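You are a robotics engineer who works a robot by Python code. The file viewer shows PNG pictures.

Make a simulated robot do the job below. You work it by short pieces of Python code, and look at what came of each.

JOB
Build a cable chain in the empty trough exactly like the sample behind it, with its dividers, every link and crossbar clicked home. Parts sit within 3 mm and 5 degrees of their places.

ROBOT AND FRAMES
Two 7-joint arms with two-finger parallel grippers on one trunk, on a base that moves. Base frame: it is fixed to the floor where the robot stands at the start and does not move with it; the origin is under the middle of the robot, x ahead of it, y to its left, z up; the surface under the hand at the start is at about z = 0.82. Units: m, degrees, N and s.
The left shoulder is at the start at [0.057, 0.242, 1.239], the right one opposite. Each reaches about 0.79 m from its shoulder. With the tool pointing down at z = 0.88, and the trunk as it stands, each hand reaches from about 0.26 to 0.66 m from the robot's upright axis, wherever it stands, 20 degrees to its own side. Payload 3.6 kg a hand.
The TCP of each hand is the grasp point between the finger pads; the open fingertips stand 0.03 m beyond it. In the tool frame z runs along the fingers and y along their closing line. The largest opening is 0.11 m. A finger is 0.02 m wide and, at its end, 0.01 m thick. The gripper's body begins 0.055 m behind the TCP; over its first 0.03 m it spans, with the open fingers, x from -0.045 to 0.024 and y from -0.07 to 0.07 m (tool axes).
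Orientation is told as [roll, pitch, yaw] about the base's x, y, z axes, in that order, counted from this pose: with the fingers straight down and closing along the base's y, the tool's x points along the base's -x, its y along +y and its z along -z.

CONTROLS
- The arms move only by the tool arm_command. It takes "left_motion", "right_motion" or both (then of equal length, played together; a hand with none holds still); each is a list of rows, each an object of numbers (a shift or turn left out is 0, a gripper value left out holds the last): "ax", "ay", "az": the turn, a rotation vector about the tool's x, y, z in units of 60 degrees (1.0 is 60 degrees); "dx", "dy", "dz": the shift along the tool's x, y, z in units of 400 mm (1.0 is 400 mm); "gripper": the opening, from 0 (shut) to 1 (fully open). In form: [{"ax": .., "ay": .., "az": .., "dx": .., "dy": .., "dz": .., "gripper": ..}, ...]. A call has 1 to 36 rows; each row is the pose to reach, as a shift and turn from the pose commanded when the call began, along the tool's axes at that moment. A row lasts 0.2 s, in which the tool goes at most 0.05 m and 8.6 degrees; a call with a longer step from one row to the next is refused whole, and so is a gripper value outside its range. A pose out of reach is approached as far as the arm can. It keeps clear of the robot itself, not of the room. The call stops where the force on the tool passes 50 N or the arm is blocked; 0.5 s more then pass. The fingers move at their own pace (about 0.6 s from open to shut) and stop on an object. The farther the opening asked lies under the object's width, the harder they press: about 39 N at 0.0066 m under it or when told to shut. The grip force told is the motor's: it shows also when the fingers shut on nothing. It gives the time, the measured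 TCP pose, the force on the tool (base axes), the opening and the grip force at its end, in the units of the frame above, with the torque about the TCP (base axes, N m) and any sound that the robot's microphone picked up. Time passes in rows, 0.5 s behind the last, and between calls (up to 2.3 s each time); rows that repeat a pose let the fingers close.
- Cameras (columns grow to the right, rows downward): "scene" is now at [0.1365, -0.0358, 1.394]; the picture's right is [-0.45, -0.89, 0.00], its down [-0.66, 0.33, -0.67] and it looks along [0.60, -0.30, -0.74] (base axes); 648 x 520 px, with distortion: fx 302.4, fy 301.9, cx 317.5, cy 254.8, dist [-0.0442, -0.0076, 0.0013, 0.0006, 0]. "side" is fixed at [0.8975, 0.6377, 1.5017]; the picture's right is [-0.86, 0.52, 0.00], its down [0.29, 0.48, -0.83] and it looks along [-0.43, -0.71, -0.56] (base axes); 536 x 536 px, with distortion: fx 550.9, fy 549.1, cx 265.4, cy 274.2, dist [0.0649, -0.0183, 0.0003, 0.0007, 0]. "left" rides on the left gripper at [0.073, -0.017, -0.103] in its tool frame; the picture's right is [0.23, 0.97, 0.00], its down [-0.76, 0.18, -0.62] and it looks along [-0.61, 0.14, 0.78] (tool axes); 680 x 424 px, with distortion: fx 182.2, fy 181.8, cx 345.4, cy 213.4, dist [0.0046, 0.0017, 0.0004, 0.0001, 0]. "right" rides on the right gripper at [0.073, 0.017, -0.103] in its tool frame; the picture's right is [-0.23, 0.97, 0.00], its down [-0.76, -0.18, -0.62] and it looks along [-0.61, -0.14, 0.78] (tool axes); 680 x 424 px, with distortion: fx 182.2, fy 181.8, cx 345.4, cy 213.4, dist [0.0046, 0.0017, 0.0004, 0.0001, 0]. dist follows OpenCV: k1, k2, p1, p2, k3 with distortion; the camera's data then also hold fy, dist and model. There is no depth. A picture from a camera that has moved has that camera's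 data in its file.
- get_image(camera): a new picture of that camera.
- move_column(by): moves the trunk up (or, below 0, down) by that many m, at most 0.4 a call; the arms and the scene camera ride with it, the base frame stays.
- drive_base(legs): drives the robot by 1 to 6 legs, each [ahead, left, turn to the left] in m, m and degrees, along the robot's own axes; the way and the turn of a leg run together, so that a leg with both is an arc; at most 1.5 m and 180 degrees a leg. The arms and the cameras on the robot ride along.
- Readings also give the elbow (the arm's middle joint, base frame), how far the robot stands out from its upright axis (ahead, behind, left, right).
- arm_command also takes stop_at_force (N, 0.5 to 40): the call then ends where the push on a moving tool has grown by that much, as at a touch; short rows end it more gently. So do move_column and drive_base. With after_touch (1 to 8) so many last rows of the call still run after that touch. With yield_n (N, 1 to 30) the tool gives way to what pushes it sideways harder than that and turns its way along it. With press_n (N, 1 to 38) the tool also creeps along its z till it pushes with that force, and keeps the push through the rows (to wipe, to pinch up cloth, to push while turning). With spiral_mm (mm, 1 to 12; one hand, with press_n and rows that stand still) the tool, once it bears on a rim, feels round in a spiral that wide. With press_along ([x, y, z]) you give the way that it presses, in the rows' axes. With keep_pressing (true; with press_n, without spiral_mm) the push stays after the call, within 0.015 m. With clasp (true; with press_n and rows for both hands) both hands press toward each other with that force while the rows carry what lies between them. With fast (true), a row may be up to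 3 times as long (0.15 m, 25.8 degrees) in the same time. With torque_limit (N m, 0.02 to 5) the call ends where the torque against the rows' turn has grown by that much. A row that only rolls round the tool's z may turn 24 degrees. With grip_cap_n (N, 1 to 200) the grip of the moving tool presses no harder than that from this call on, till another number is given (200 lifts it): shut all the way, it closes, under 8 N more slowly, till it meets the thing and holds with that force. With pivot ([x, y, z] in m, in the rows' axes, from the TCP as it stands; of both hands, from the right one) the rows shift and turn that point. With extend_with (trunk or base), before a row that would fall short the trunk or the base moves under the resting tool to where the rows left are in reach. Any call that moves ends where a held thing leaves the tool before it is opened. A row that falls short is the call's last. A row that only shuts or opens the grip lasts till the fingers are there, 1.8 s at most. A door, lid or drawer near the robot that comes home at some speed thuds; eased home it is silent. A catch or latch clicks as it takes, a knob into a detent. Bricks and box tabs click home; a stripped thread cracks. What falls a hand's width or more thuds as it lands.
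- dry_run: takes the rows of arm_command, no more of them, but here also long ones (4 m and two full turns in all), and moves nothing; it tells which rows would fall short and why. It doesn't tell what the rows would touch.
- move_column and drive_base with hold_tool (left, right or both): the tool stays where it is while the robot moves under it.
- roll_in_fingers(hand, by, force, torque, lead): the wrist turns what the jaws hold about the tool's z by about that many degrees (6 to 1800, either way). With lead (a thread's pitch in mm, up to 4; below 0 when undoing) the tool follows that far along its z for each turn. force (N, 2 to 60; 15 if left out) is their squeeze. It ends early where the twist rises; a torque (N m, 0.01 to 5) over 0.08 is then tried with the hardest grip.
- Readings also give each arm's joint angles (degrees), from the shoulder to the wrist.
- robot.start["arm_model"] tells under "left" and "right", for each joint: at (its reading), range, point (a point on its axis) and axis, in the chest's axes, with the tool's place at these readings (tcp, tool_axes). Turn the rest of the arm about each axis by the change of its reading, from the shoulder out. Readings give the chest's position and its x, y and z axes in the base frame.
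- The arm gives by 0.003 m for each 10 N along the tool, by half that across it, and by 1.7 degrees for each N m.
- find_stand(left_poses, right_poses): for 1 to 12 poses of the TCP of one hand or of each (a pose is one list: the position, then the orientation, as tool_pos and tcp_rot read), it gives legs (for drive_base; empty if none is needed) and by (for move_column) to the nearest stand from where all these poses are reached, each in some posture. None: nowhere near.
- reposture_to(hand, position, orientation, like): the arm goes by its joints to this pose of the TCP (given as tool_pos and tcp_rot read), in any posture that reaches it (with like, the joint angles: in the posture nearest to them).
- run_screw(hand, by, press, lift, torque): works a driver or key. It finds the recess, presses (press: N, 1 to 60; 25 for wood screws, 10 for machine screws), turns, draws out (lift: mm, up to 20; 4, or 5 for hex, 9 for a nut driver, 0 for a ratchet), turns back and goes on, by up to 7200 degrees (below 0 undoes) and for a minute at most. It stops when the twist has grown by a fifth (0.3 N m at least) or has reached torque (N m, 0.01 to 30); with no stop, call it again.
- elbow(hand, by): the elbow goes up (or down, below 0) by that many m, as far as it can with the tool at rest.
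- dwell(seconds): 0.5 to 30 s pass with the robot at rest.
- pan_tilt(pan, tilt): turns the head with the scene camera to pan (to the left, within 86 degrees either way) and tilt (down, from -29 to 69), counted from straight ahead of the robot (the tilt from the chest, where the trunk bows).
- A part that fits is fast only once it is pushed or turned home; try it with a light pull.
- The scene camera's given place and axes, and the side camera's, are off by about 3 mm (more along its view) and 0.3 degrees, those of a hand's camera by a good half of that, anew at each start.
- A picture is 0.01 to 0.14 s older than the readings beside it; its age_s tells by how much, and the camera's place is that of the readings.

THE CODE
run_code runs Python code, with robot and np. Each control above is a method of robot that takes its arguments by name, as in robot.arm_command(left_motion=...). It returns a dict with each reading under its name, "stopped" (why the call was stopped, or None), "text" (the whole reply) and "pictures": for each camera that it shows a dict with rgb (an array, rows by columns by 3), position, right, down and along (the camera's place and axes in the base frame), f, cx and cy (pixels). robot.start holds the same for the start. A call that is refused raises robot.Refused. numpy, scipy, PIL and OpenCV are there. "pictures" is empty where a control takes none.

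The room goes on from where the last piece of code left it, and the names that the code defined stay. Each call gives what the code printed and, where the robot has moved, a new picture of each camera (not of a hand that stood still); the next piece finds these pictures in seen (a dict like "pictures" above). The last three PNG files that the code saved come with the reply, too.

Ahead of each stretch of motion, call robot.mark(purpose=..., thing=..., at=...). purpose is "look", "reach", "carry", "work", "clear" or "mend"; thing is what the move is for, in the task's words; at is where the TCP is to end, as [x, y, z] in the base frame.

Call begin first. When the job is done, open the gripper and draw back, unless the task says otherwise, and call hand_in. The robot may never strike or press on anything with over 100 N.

Request:
begin()

```text
The code runs in /workdir/runs/start0.
clock: 0.0
left_tool_pos: [0.4993, 0.3735, 1.1712]
left_tcp_rot: [0.0, 0.1, 0.1]
left_contact_force: [0.4, -0.2, -0.1]
left_ft_torque: [-0.01, 0.02, -0.01]
left_finger_gap: 0.1101
left_finger_force: 0.1
left_joint angles: [109.1, 58.5, -85.9, 88.8, -132.5, 133.1, 162.4]
left_elbow: [0.2374, 0.4924, 1.2826]
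right_tool_pos: [0.3586, -0.4424, 1.1753]
right_tcp_rot: [-0.2, 0.1, 0.1]
right_contact_force: [0.2, -1.2, 0.8]
right_ft_torque: [-0.01, 0.0, 0.03]
right_finger_gap: 0.1099
right_finger_force: 0.1
right_joint angles: [77.6, 83.9, -45.3, 113.4, 163.5, -153.1, 95.0]
right_elbow: [0.1127, -0.5494, 1.2421]
trunk travel left (down, up): [-0.354, 0.409]
robot x, y, heading: [0.0031, 0.0031, -0.3]
stands out: [0.549, 0.27, 0.558, 0.616]
chest position: [0.0447, -0.0001, 1.2406]
chest axes: [[0.994, 0.0, -0.109], [0.0, 1.0, 0.0], [0.109, 0.0, 0.994]]
head pan, tilt: [-26.9, 47.8]
at 0 s; pictures: scene, right, left, side
```

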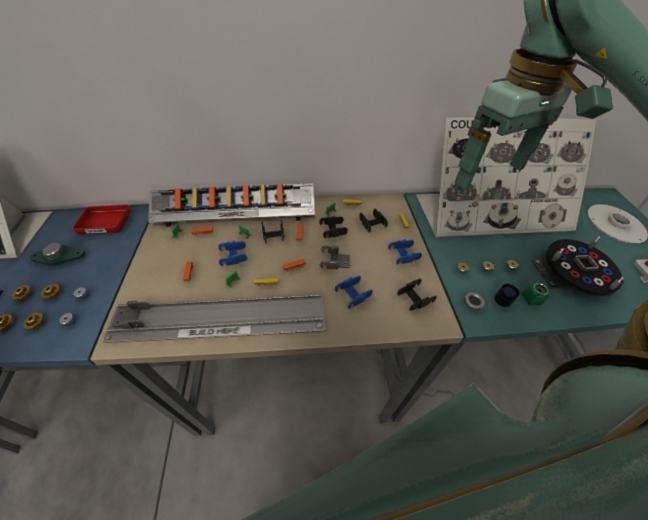

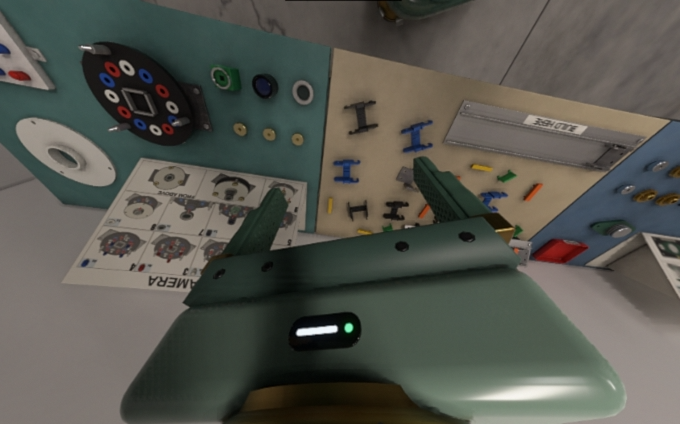

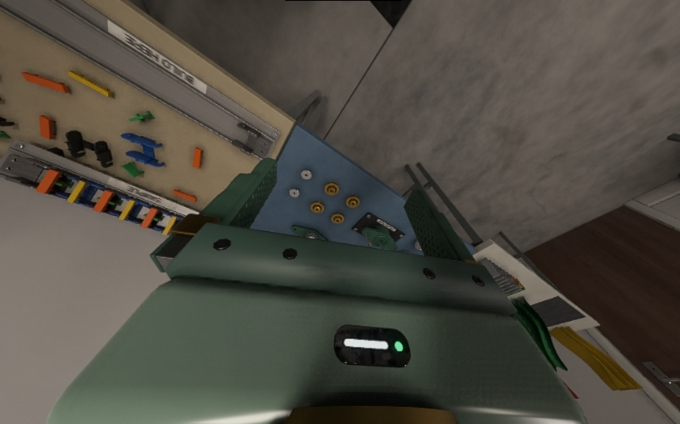

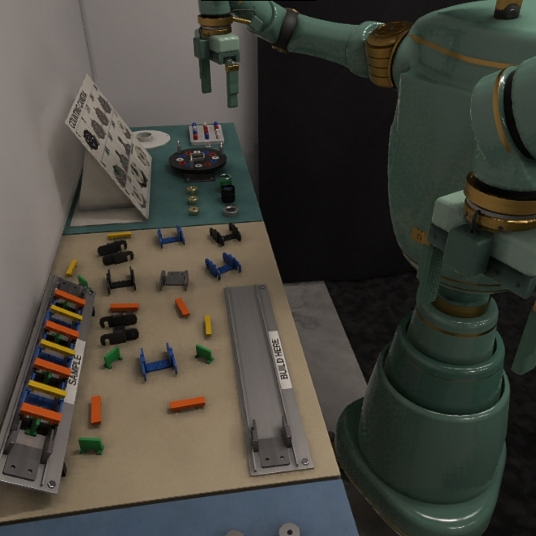

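```python
import numpy as np, cv2, os
from PIL import Image
print(robot.start.keys())
for k,v in robot.start.items():
    if k not in('pictures','text'): print(k,v)
P=robot.start['pictures']
for c in P:
    print(c,{k:(v if k!='rgb' else v.shape) for k,v in P[c].items()})
def crop(p,box,s,name):
    im=Image.fromarray(p['rgb'] if isinstance(p,dict) else p).crop(box)
    im=im.resize((int(im.width*s),int(im.height*s)),Image.BICUBIC); im.save(name)
crop(P['scene'],(90,170,470,370),4,'a.png')
crop(P['side'],(0,210,330,510),4,'b.png')
```

```text
dict_keys(['stopped', 'text', 'clock', 'left_tool_pos', 'left_tcp_rot', 'left_contact_force', 'left_ft_torque', 'left_finger_gap', 'left_finger_force', 'left_joint angles', 'left_elbow', 'right_tool_pos', 'right_tcp_rot', 'right_contact_force', 'right_ft_torque', 'right_finger_gap', 'right_finger_force', 'right_joint angles', 'right_elbow', 'trunk travel left (down, up)', 'robot x, y, heading', 'stands out', 'chest position', 'chest axes', 'head pan, tilt', 'pictures', 'arm_model'])
stopped None
clock 0.0
left_tool_pos [0.4993, 0.3735, 1.1712]
left_tcp_rot [0.0, 0.1, 0.1]
left_contact_force [0.4, -0.2, -0.1]
left_ft_torque [-0.01, 0.02, -0.01]
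left_finger_gap 0.1101
left_finger_force 0.1
left_joint angles [109.1, 58.5, -85.9, 88.8, -132.5, 133.1, 162.4]
left_elbow [0.2374, 0.4924, 1.2826]
right_tool_pos [0.3586, -0.4424, 1.1753]
right_tcp_rot [-0.2, 0.1, 0.1]
right_contact_force [0.2, -1.2, 0.8]
right_ft_torque [-0.01, 0.0, 0.03]
right_finger_gap 0.1099
right_finger_force 0.1
right_joint angles [77.6, 83.9, -45.3, 113.4, 163.5, -153.1, 95.0]
right_elbow [0.1127, -0.5494, 1.2421]
trunk travel left (down, up) [-0.354, 0.409]
robot x, y, heading [0.0031, 0.0031, -0.3]
stands out [0.549, 0.27, 0.558, 0.616]
chest position [0.0447, -0.0001, 1.2406]
chest axes [[0.994, 0.0, -0.109], [0.0, 1.0, 0.0], [0.109, 0.0, 0.994]]
head pan, tilt [-26.9, 47.8]
arm_model {'left': {'at': [109.11, 58.52, -85.88, 88.78, -132.45, 133.11, 162.37], 'range': [[-66.0, 170.0], [-23.0, 147.0], [-147.0, 147.0], [2.0, 144.0], [-164.0, 164.0], [-164.0, 164.0], [-172.0, 172.0]], 'point': [[0.0129, 0.1737, -0.0007], [0.0129, 0.2418, -0.0007], [0.059, 0.3216, 0.0156], [0.1893, 0.4927, 0.0638], [0.2758, 0.4715, 0.1013], [0.4302, 0.3731, 0.1707], [0.4365, 0.3731, 0.1161]], 'axis': [[0.0, -1.0, 0.0], [-0.3329, 0.0, 0.943], [-0.4924, -0.8528, -0.1738], [0.3897, -0.0375, -0.9202], [-0.7885, 0.5026, -0.3545], [-0.3182, 0.8252, 0.4668], [-0.1138, 0.0003, 0.9935]], 'slides': [False, False, False, False, False, False, False], 'tcp': [0.4519, 0.373, -0.0181], 'tool_axes': [[-0.9935, -0.0009, -0.1138], [-0.0009, 1.0, -0.0004], [0.1138, -0.0003, -0.9935]]}, 'right': {'at': [77.56, 83.93, -45.31, 113.36, 163.45, -153.13, 94.97], 'range': [[-66.0, 170.0], [-23.0, 147.0], [-147.0, 147.0], [2.0, 144.0], [-164.0, 164.0], [-164.0, 164.0], [-172.0, 172.0]], 'point': [[0.0129, -0.1736, -0.0007], [0.0129, -0.2417, -0.0007], [0.0226, -0.3347, -0.0027], [0.0697, -0.5497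, 0.0081], [0.1493, -0.5328, 0.0602], [0.2921, -0.442, 0.1589], [0.2983, -0.4421, 0.1043]], 'axis': [[0.0, -1.0, 0.0], [-0.2098, 0.0, -0.9777], [0.1034, -0.9944, -0.0222], [-0.5346, -0.0744, 0.8418], [0.7289, 0.4634, 0.5039], [0.9138, 0.0757, -0.399], [0.1137, -0.0021, -0.9935]], 'slides': [False, False, False, False, False, False, False], 'tcp': [0.3137, -0.4424, -0.0299], 'tool_axes': [[-0.9935, -0.0021, -0.1137], [-0.0019, 1.0, -0.0024], [0.1137, -0.0021, -0.9935]]}}
scene {'position': array([ 0.1365, -0.0358,  1.394 ]), 'right': array([-0.4522, -0.8919,  0.0026]), 'down': array([-0.6641,  0.3348, -0.6685]), 'along': array([ 0.5954, -0.304 , -0.7437]), 'f': 302.4, 'cx': 317.5, 'cy': 254.8, 'fy': 301.9, 'dist': array([-0.0442, -0.0076,  0.0013,  0.0006,  0.    ]), 'model': 'radial', 'age_s': 0.05, 'rgb': (520, 648, 3)}
right {'position': array([ 0.2885, -0.4244,  1.2805]), 'right': array([ 0.225 ,  0.9743, -0.0026]), 'down': array([ 0.7628, -0.1745,  0.6226]), 'along': array([ 0.6063, -0.142 , -0.7824]), 'f': 182.2, 'cx': 345.4, 'cy': 213.4, 'fy': 181.8, 'dist': array([0.0046, 0.0017, 0.0004, 0.0001, 0.    ]), 'model': 'radial', 'age_s': 0.044, 'rgb': (424, 680, 3)}
left {'position': array([0.426 , 0.3562, 1.2743]), 'right': array([-2.266e-01,  9.740e-01, -5.000e-04]), 'down': array([0.7618, 0.1775, 0.623 ]), 'along': array([ 0.6069,  0.1408, -0.7822]), 'f': 182.2, 'cx': 345.4, 'cy': 213.4, 'fy': 181.8, 'dist': array([0.0046, 0.0017, 0.0004, 0.0001, 0.    ]), 'model': 'radial', 'age_s': 0.026, 'rgb': (424, 680, 3)}
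side {'position': array([0.8975, 0.6377, 1.5017]), 'right': array([-0.856,  0.517,  0.   ]), 'down': array([ 0.2886,  0.4778, -0.8297]), 'along': array([-0.429 , -0.7102, -0.5582]), 'f': 550.9, 'cx': 265.4, 'cy': 274.2, 'fy': 549.1, 'dist': array([ 0.0649, -0.0183,  0.0003,  0.0007,  0.    ]), 'model': 'radial', 'age_s': 0.076, 'rgb': (536, 536, 3)}
at 0 s; pictures: a.png, b.png
```

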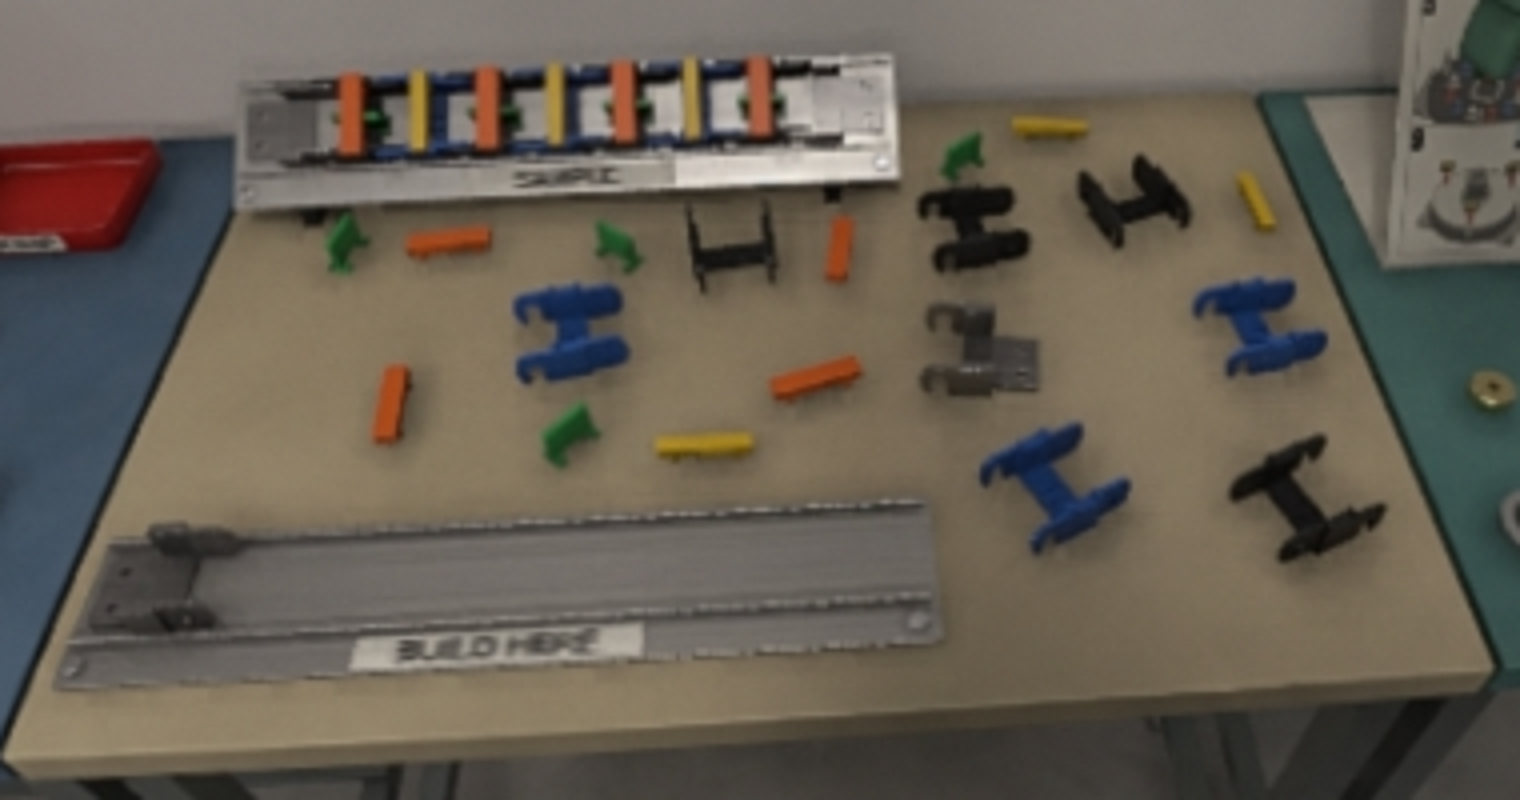

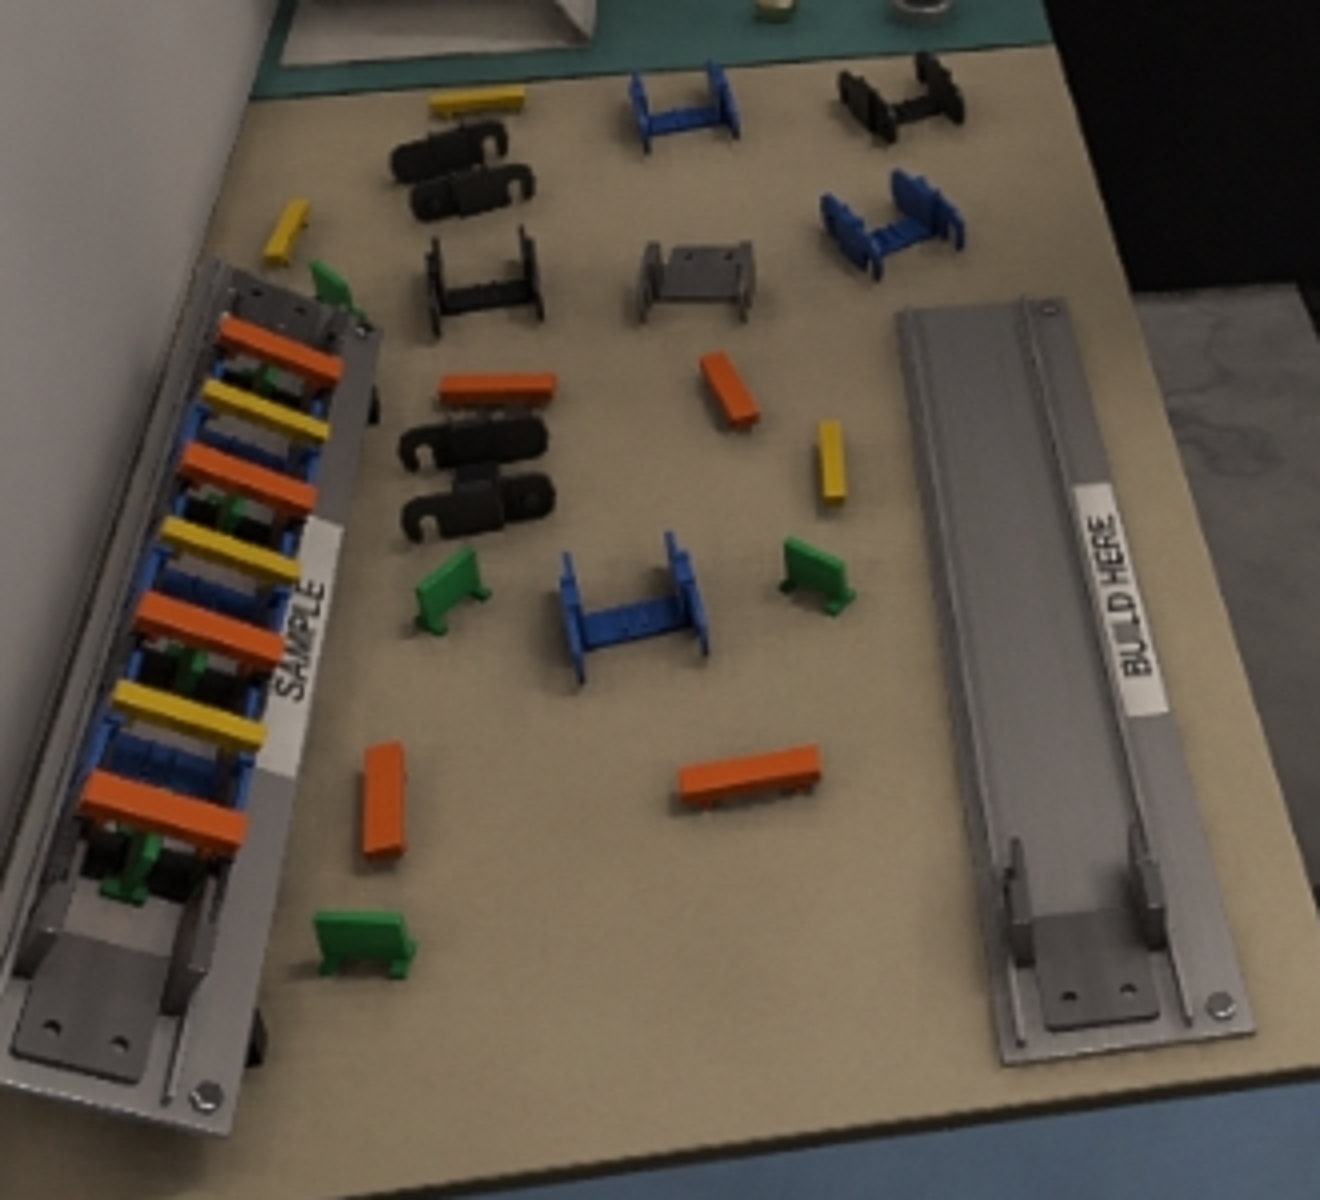

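```python
from scipy.spatial.transform import Rotation as Rot
def Kof(p): return np.array([[p['f'],0,p['cx']],[0,p.get('fy',p['f']),p['cy']],[0,0,1.]])
def Rof(p):
    M=np.array([p['right'],p['down'],p['along']],float); U,_,V=np.linalg.svd(M); return U@V
def proj(p,X):
    X=np.asarray(X,float); sh=X.shape[:-1]
    c=(X.reshape(-1,3)-p['position'])@Rof(p).T
    x=c[:,0]/c[:,2]; y=c[:,1]/c[:,2]
    k1,k2,p1,p2,k3=p['dist']; r2=x*x+y*y; d=1+k1*r2+k2*r2*r2+k3*r2**3
    xd=x*d+2*p1*x*y+p2*(r2+2*x*x); yd=y*d+p1*(r2+2*y*y)+2*p2*x*y
    o=np.stack([p['f']*xd+p['cx'],p['fy']*yd+p['cy']],-1); o[c[:,2]<=0]=-1e4
    return o.reshape(sh+(2,))
def ray(p,uv):
    n=cv2.undistortPoints(np.array(uv,float).reshape(-1,1,2),Kof(p),np.array(p['dist'],float)).reshape(-1,2)
    d=np.c_[n,np.ones(len(n))]@Rof(p); return d/np.linalg.norm(d,axis=1)[:,None]
def onz(p,uv,z):
    d=ray(p,uv); t=(z-p['position'][2])/d[:,2]; return (p['position']+d*t[:,None]).squeeze()
def tri(obs):
    A=np.zeros((3,3));b=np.zeros(3)
    for p,uv in obs:
        d=ray(p,uv)[0];M=np.eye(3)-np.outer(d,d);A+=M;b+=M@p['position']
    X=np.linalg.solve(A,b); return X,[np.round(proj(p,X)-uv,1) for p,uv in obs]
def avg(cam,n=8):
    ims=[]
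    for i in range(n):
        r=robot.get_image(camera=cam); p=r['pictures'][cam]; ims.append(p['rgb'].astype(np.float32))
    p=dict(p); p['rgb']=np.clip(np.mean(ims,0)+.5,0,255).astype(np.uint8); p['f32']=np.mean(ims,0); return p
S0=avg('scene',12); D0=avg('side',12); L0=avg('left',6); R0=avg('right',6)
print(np.abs(S0['f32']-P['scene']['rgb']).mean())
def ortho(p,z,x0,x1,y0,y1,res):
    xs=np.arange(x1,x0,-res); ys=np.arange(y1,y0,-res)
    X=np.stack(np.broadcast_arrays(xs[:,None],ys[None,:],z),-1)
    uv=proj(p,X).astype(np.float32)
    return cv2.remap(p['rgb'],uv[...,0],uv[...,1],cv2.INTER_CUBIC)
Image.fromarray(ortho(S0,0.82,0.15,0.95,-0.55,0.45,0.0008)).save('a.png')
Image.fromarray(ortho(D0,0.82,0.15,0.95,-0.55,0.45,0.0008)).save('b.png')
crop(D0,(0,260,130,500),6,'c.png')
```

```text
0.6389973
at 0 s; pictures: a.png, b.png, c.png
```

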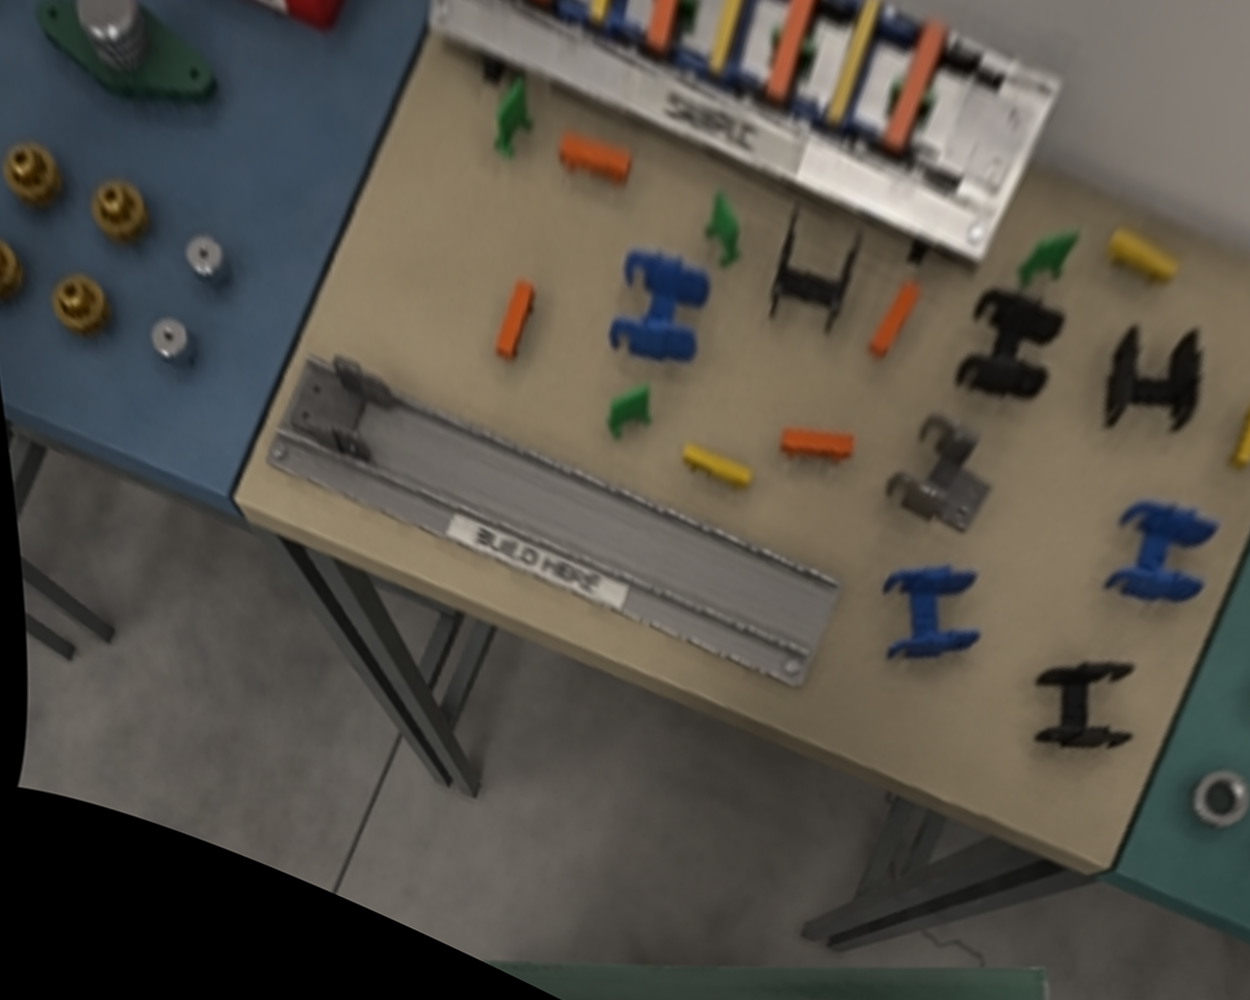

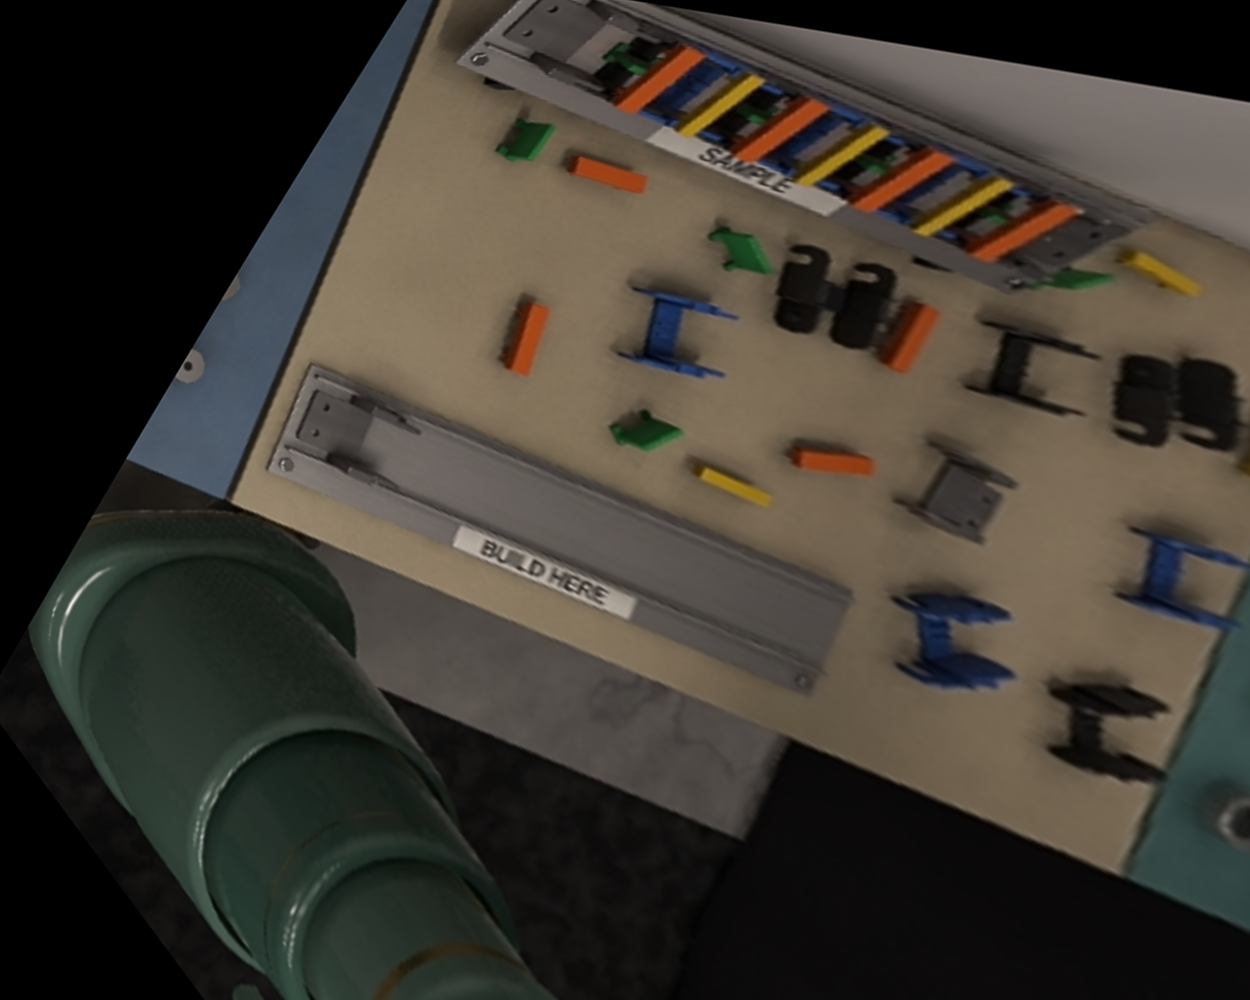

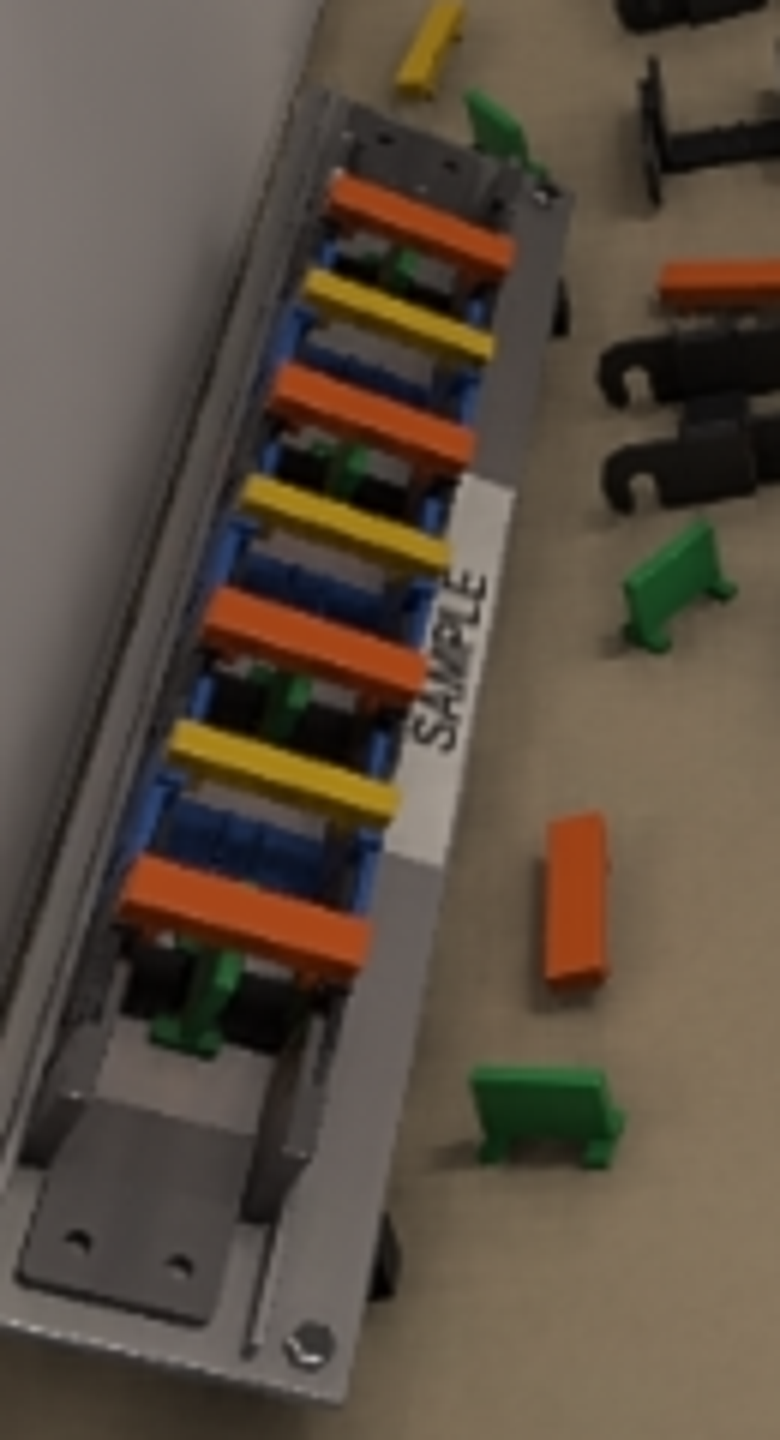

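```python
from PIL import ImageDraw
def zoom(p,box,s,name=None,gamma=1.0,grid=10,pts=None,lines=None,flip=False):
    a=(p['f32'] if 'f32' in p else p['rgb']).astype(np.float32)
    x0,y0,x1,y1=[int(v) for v in box]
    W,H=int((x1-x0)*s),int((y1-y0)*s)
    M=np.array([[1/s,0,x0+0.5/s-0.5],[0,1/s,y0+0.5/s-0.5]])
    b=cv2.warpAffine(a,M,(W,H),flags=cv2.INTER_CUBIC|cv2.WARP_INVERSE_MAP)
    b=(255*(np.clip(b,0,255)/255)**gamma).astype(np.uint8)
    im=Image.fromarray(b); d=ImageDraw.Draw(im)
    T=lambda u,v:((u-x0+.5)*s-.5,(v-y0+.5)*s-.5)
    if grid:
        for u in range(-(-x0//grid)*grid,x1,grid):
            X=T(u,0)[0]; d.line([(X,0),(X,8)],fill=(255,255,0)); d.text((X+2,8),str(u),fill=(255,255,0))
        for v in range(-(-y0//grid)*grid,y1,grid):
            Y=T(0,v)[1]; d.line([(0,Y),(8,Y)],fill=(255,255,0)); d.text((10,Y-5),str(v),fill=(255,255,0))
    if pts is not None:
        for u,v in pts:
            X,Y=T(u,v); d.ellipse([X-1.5,Y-1.5,X+1.5,Y+1.5],fill=(255,0,255))
    if lines is not None:
        for L in lines: d.line([T(*q) for q in L],fill=(0,255,255),width=1)
    if flip: im=im.rotate(180)
    if name: im.save(name)
    return im
zoom(D0,(85,300,195,395),11,'a.png',0.55)
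zoom(D0,(235,405,320,482),13,'b.png',0.7)
zoom(D0,(90,215,250,300),9,'c.png',0.55)
```

```text
at 0 s; pictures: a.png, b.png, c.png
```

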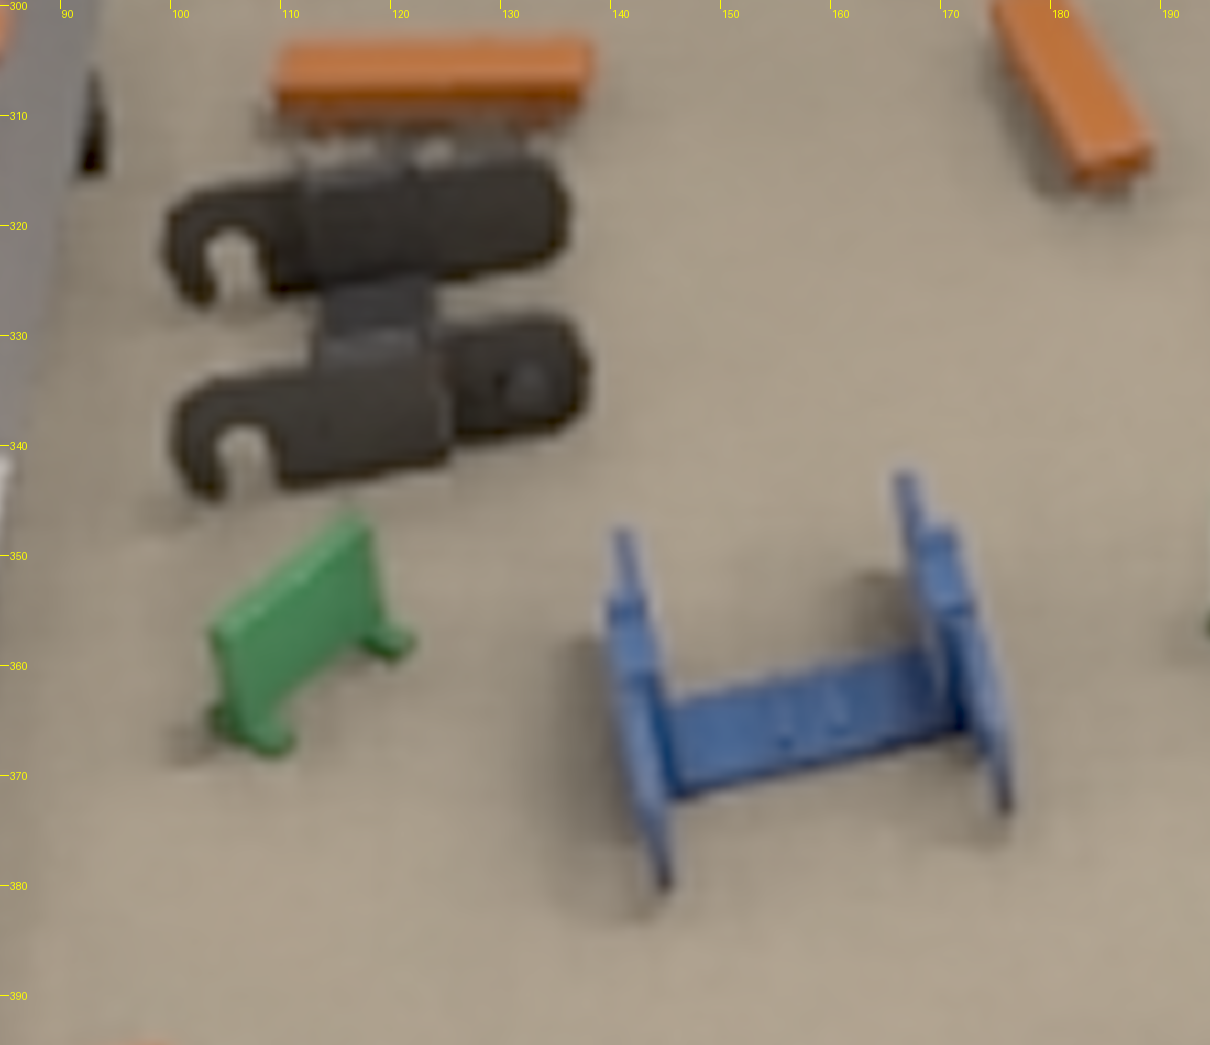

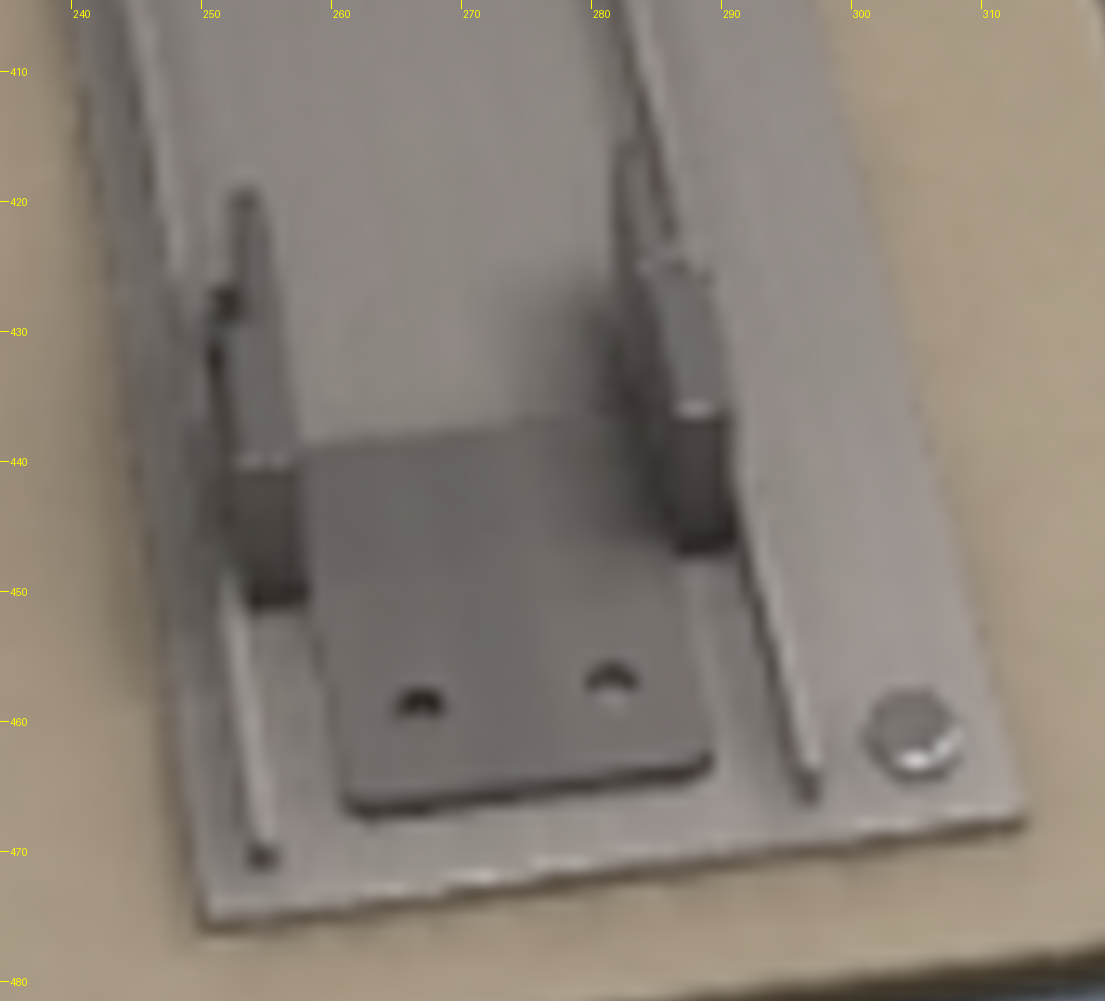

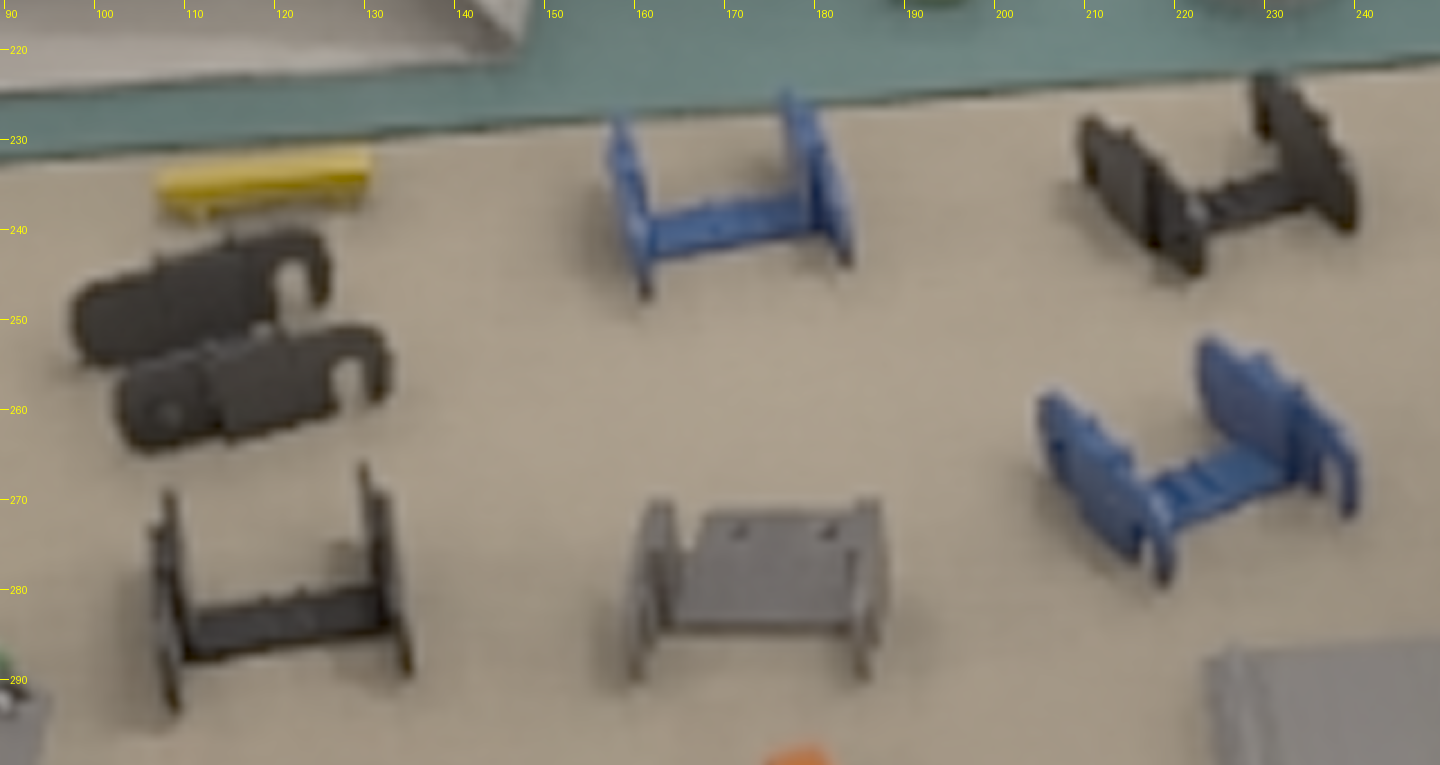

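```python
zoom(S0,(85,290,170,372),12,'a.png',0.7)
zoom(S0,(270,270,380,345),11,'b.png',0.7)
zoom(D0,(215,275,285,315),14,'c.png',0.7)
```

```text
at 0 s; pictures: a.png, b.png, c.png
```

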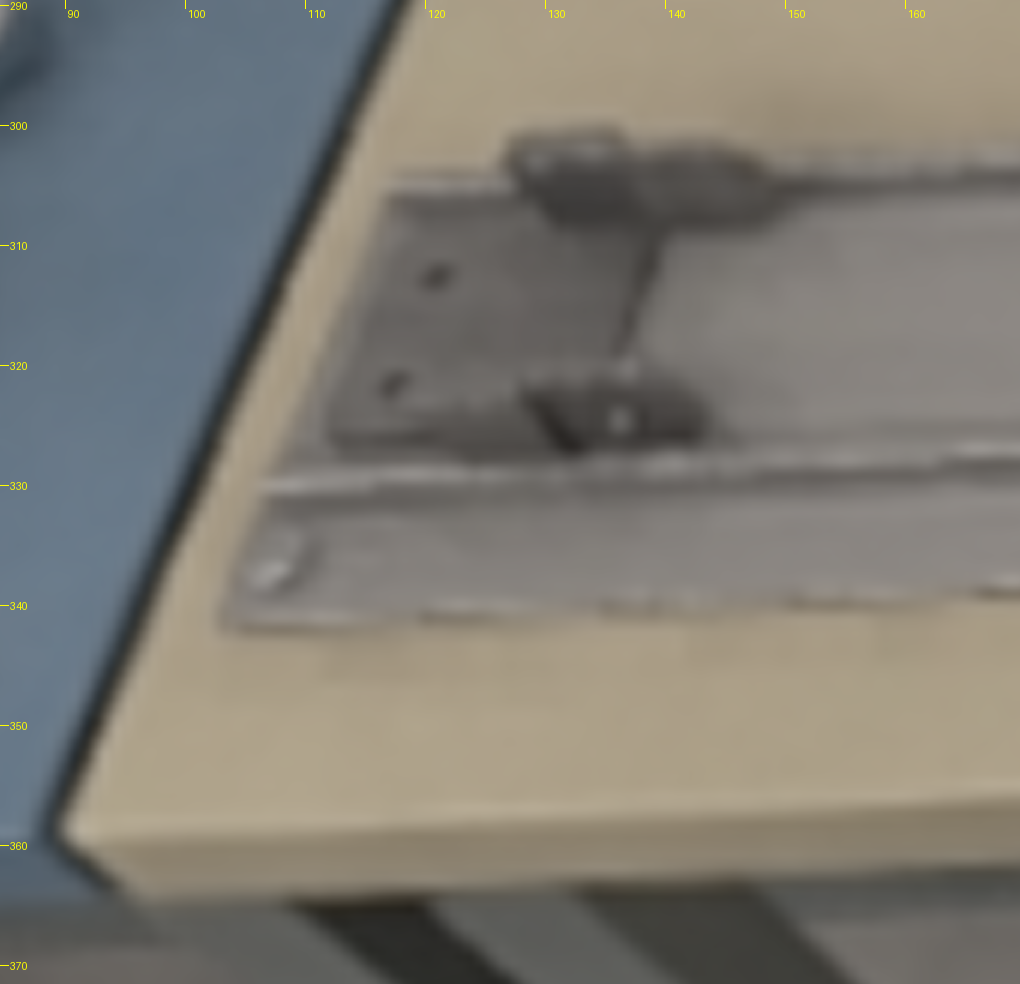

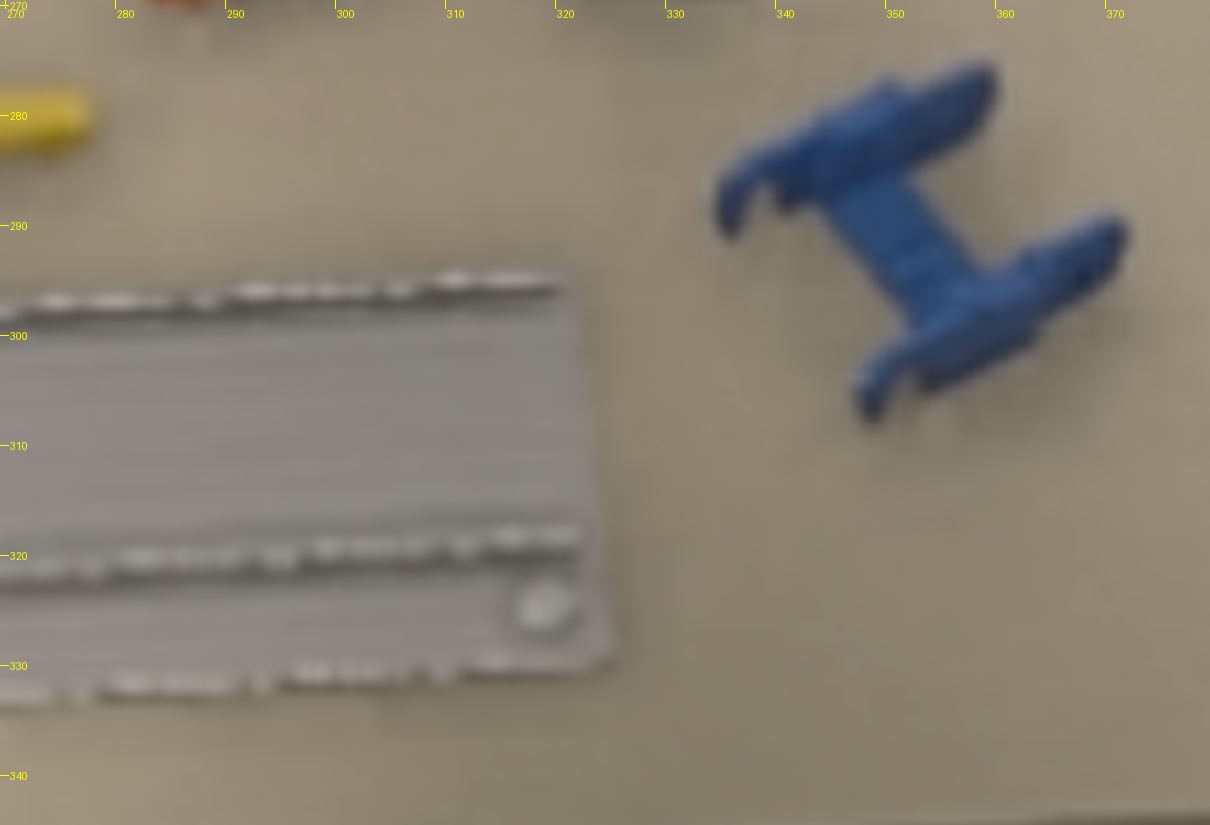

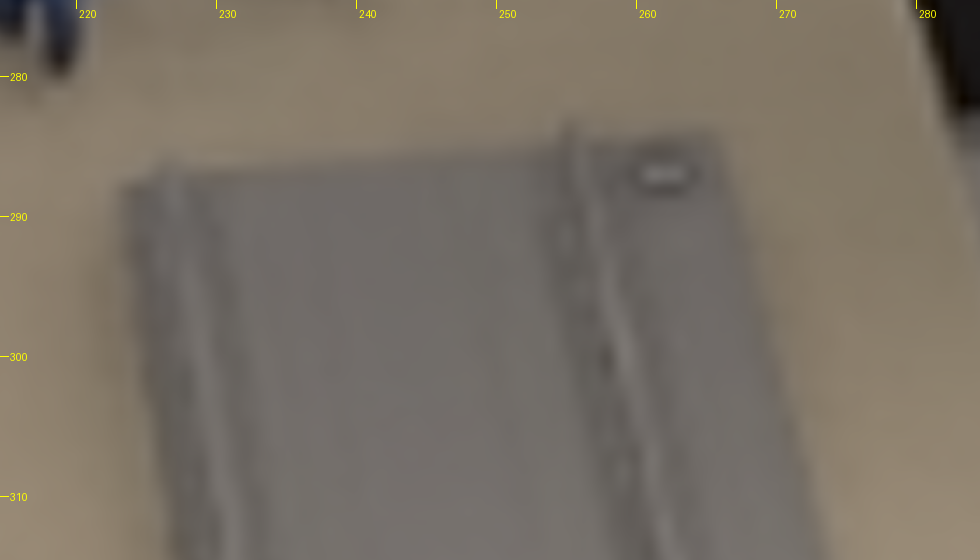

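```python
np.set_printoptions(precision=4,suppress=True,linewidth=160)
feat={'hole_far':((120.8,312.6),(266.7,459.0)),'hole_near':((117.4,321.4),(281.5,457.1)),
'cornerNL':((102.8,341.6),(313.2,467.2)),'cornerNR':((325.6,329.3),(265.8,284.0)),'cornerFR':((321.3,293.6),(223.2,287.7)),
'screwL':((107.6,335.8),(304.6,460.2)),'screwR':((319,324.3),(261.9,286.0))}
F={}
for k,(a,b) in feat.items():
    F[k],e=tri([(S0,a),(D0,b)]); print(k,F[k],e)
d=F['cornerNL']-F['cornerNR']; TH=np.degrees(np.arctan2(-d[0],d[1])); print(TH,np.linalg.norm(d))
def Rz(a): return Rot.from_euler('z',a,degrees=True).as_matrix()
RT=Rz(TH)
for k in F: print(k,F[k]@RT)
# rough parts from the scene picture
rough={'k1':(273,234),'k2':(333,226),'k3':(373.5,221),'k4':(416,295),'b1':(233,252.5),'b2':(354,291),'b3':(405,252),'end':(335,258),
'g1':(176.5,231),'g2':(244.5,231.5),'g3':(232.5,278.5),'g4':(331,208.5),
'o1':(202,230),'o2':(188,270),'o3':(294,264.5),'o4':(300,232),'y1':(266,281),'y2':(352.5,201.5),'y3':(404,220)}
for k,uv in rough.items():
    X=onz(S0,uv,0.835); print(k,X,X@RT)
```

```text
hole_far [0.6292 0.1943 0.8297] [array([-0.4,  0.6]), array([-1. , -0.5])]
hole_near [0.6091 0.2026 0.8297] [array([-0.5,  0.7]), array([-1. , -0.4])]
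cornerNL [0.5768 0.2367 0.8236] [array([-0.6,  0.8]), array([-1.2, -0.4])]
cornerNR [ 0.3977 -0.1885  0.8269] [array([-0.1,  0.1]), array([-0.1, -0.1])]
cornerFR [ 0.4818 -0.2224  0.8268] [array([ 0.1, -0.2]), array([0.2, 0.2])]
screwL [0.5828 0.224  0.8288] [array([-0.4,  0.6]), array([-0.9, -0.3])]
screwR [ 0.412  -0.1805  0.8316] [array([-0. ,  0.1]), array([-0.1, -0. ])]
-22.838671286056506 0.4613988500794873
hole_far [0.5045 0.4233 0.8297]
hole_near [0.4827 0.4232 0.8297]
cornerNL [0.4397 0.442  0.8236]
cornerNR [ 0.4397 -0.0194  0.8269]
cornerFR [ 0.5303 -0.0179  0.8268]
screwL [0.4502 0.4327 0.8288]
screwR [ 0.4498 -0.0065  0.8316]
k1 [ 0.7035 -0.1925  0.835 ] [0.723  0.0956 0.835 ]
k2 [ 0.6592 -0.3497  0.835 ] [ 0.7433 -0.0664  0.835 ]
k3 [ 0.6268 -0.46    0.835 ] [ 0.7562 -0.1807  0.835 ]
k4 [ 0.3774 -0.406   0.835 ] [ 0.5054 -0.2277  0.835 ]
b1 [ 0.6865 -0.0784  0.835 ] [0.6632 0.1942 0.835 ]
b2 [ 0.4495 -0.288   0.835 ] [ 0.526 -0.091  0.835]
b3 [ 0.4934 -0.4654  0.835 ] [ 0.6354 -0.2374  0.835 ]
end [ 0.5552 -0.298   0.835 ] [ 0.6273 -0.0592  0.835 ]
g1 [0.8333 0.0369 0.835 ] [0.7536 0.3575 0.835 ]
g2 [ 0.7471 -0.1277  0.835 ] [0.7381 0.1723 0.835 ]
g3 [ 0.6069 -0.054   0.835 ] [0.5803 0.1858 0.835 ]
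g4 [ 0.7272 -0.3806  0.835 ] [ 0.8179 -0.0685  0.835 ]
o1 [ 0.8053 -0.0264  0.835 ] [0.7524 0.2882 0.835 ]
o2 [0.6802 0.0349 0.835 ] [0.6133 0.2962 0.835 ]
o3 [ 0.5814 -0.1993  0.835 ] [0.6132 0.042  0.835 ]
o4 [ 0.6781 -0.2597  0.835 ] [0.7257 0.0239 0.835 ]
y1 [ 0.5649 -0.1213  0.835 ] [0.5677 0.1074 0.835 ]
y2 [ 0.7272 -0.4532  0.835 ] [ 0.8461 -0.1354  0.835 ]
y3 [ 0.5922 -0.5389  0.835 ] [ 0.7549 -0.2668  0.835 ]
at 0 s; pictures: none, as the robot has not moved
```

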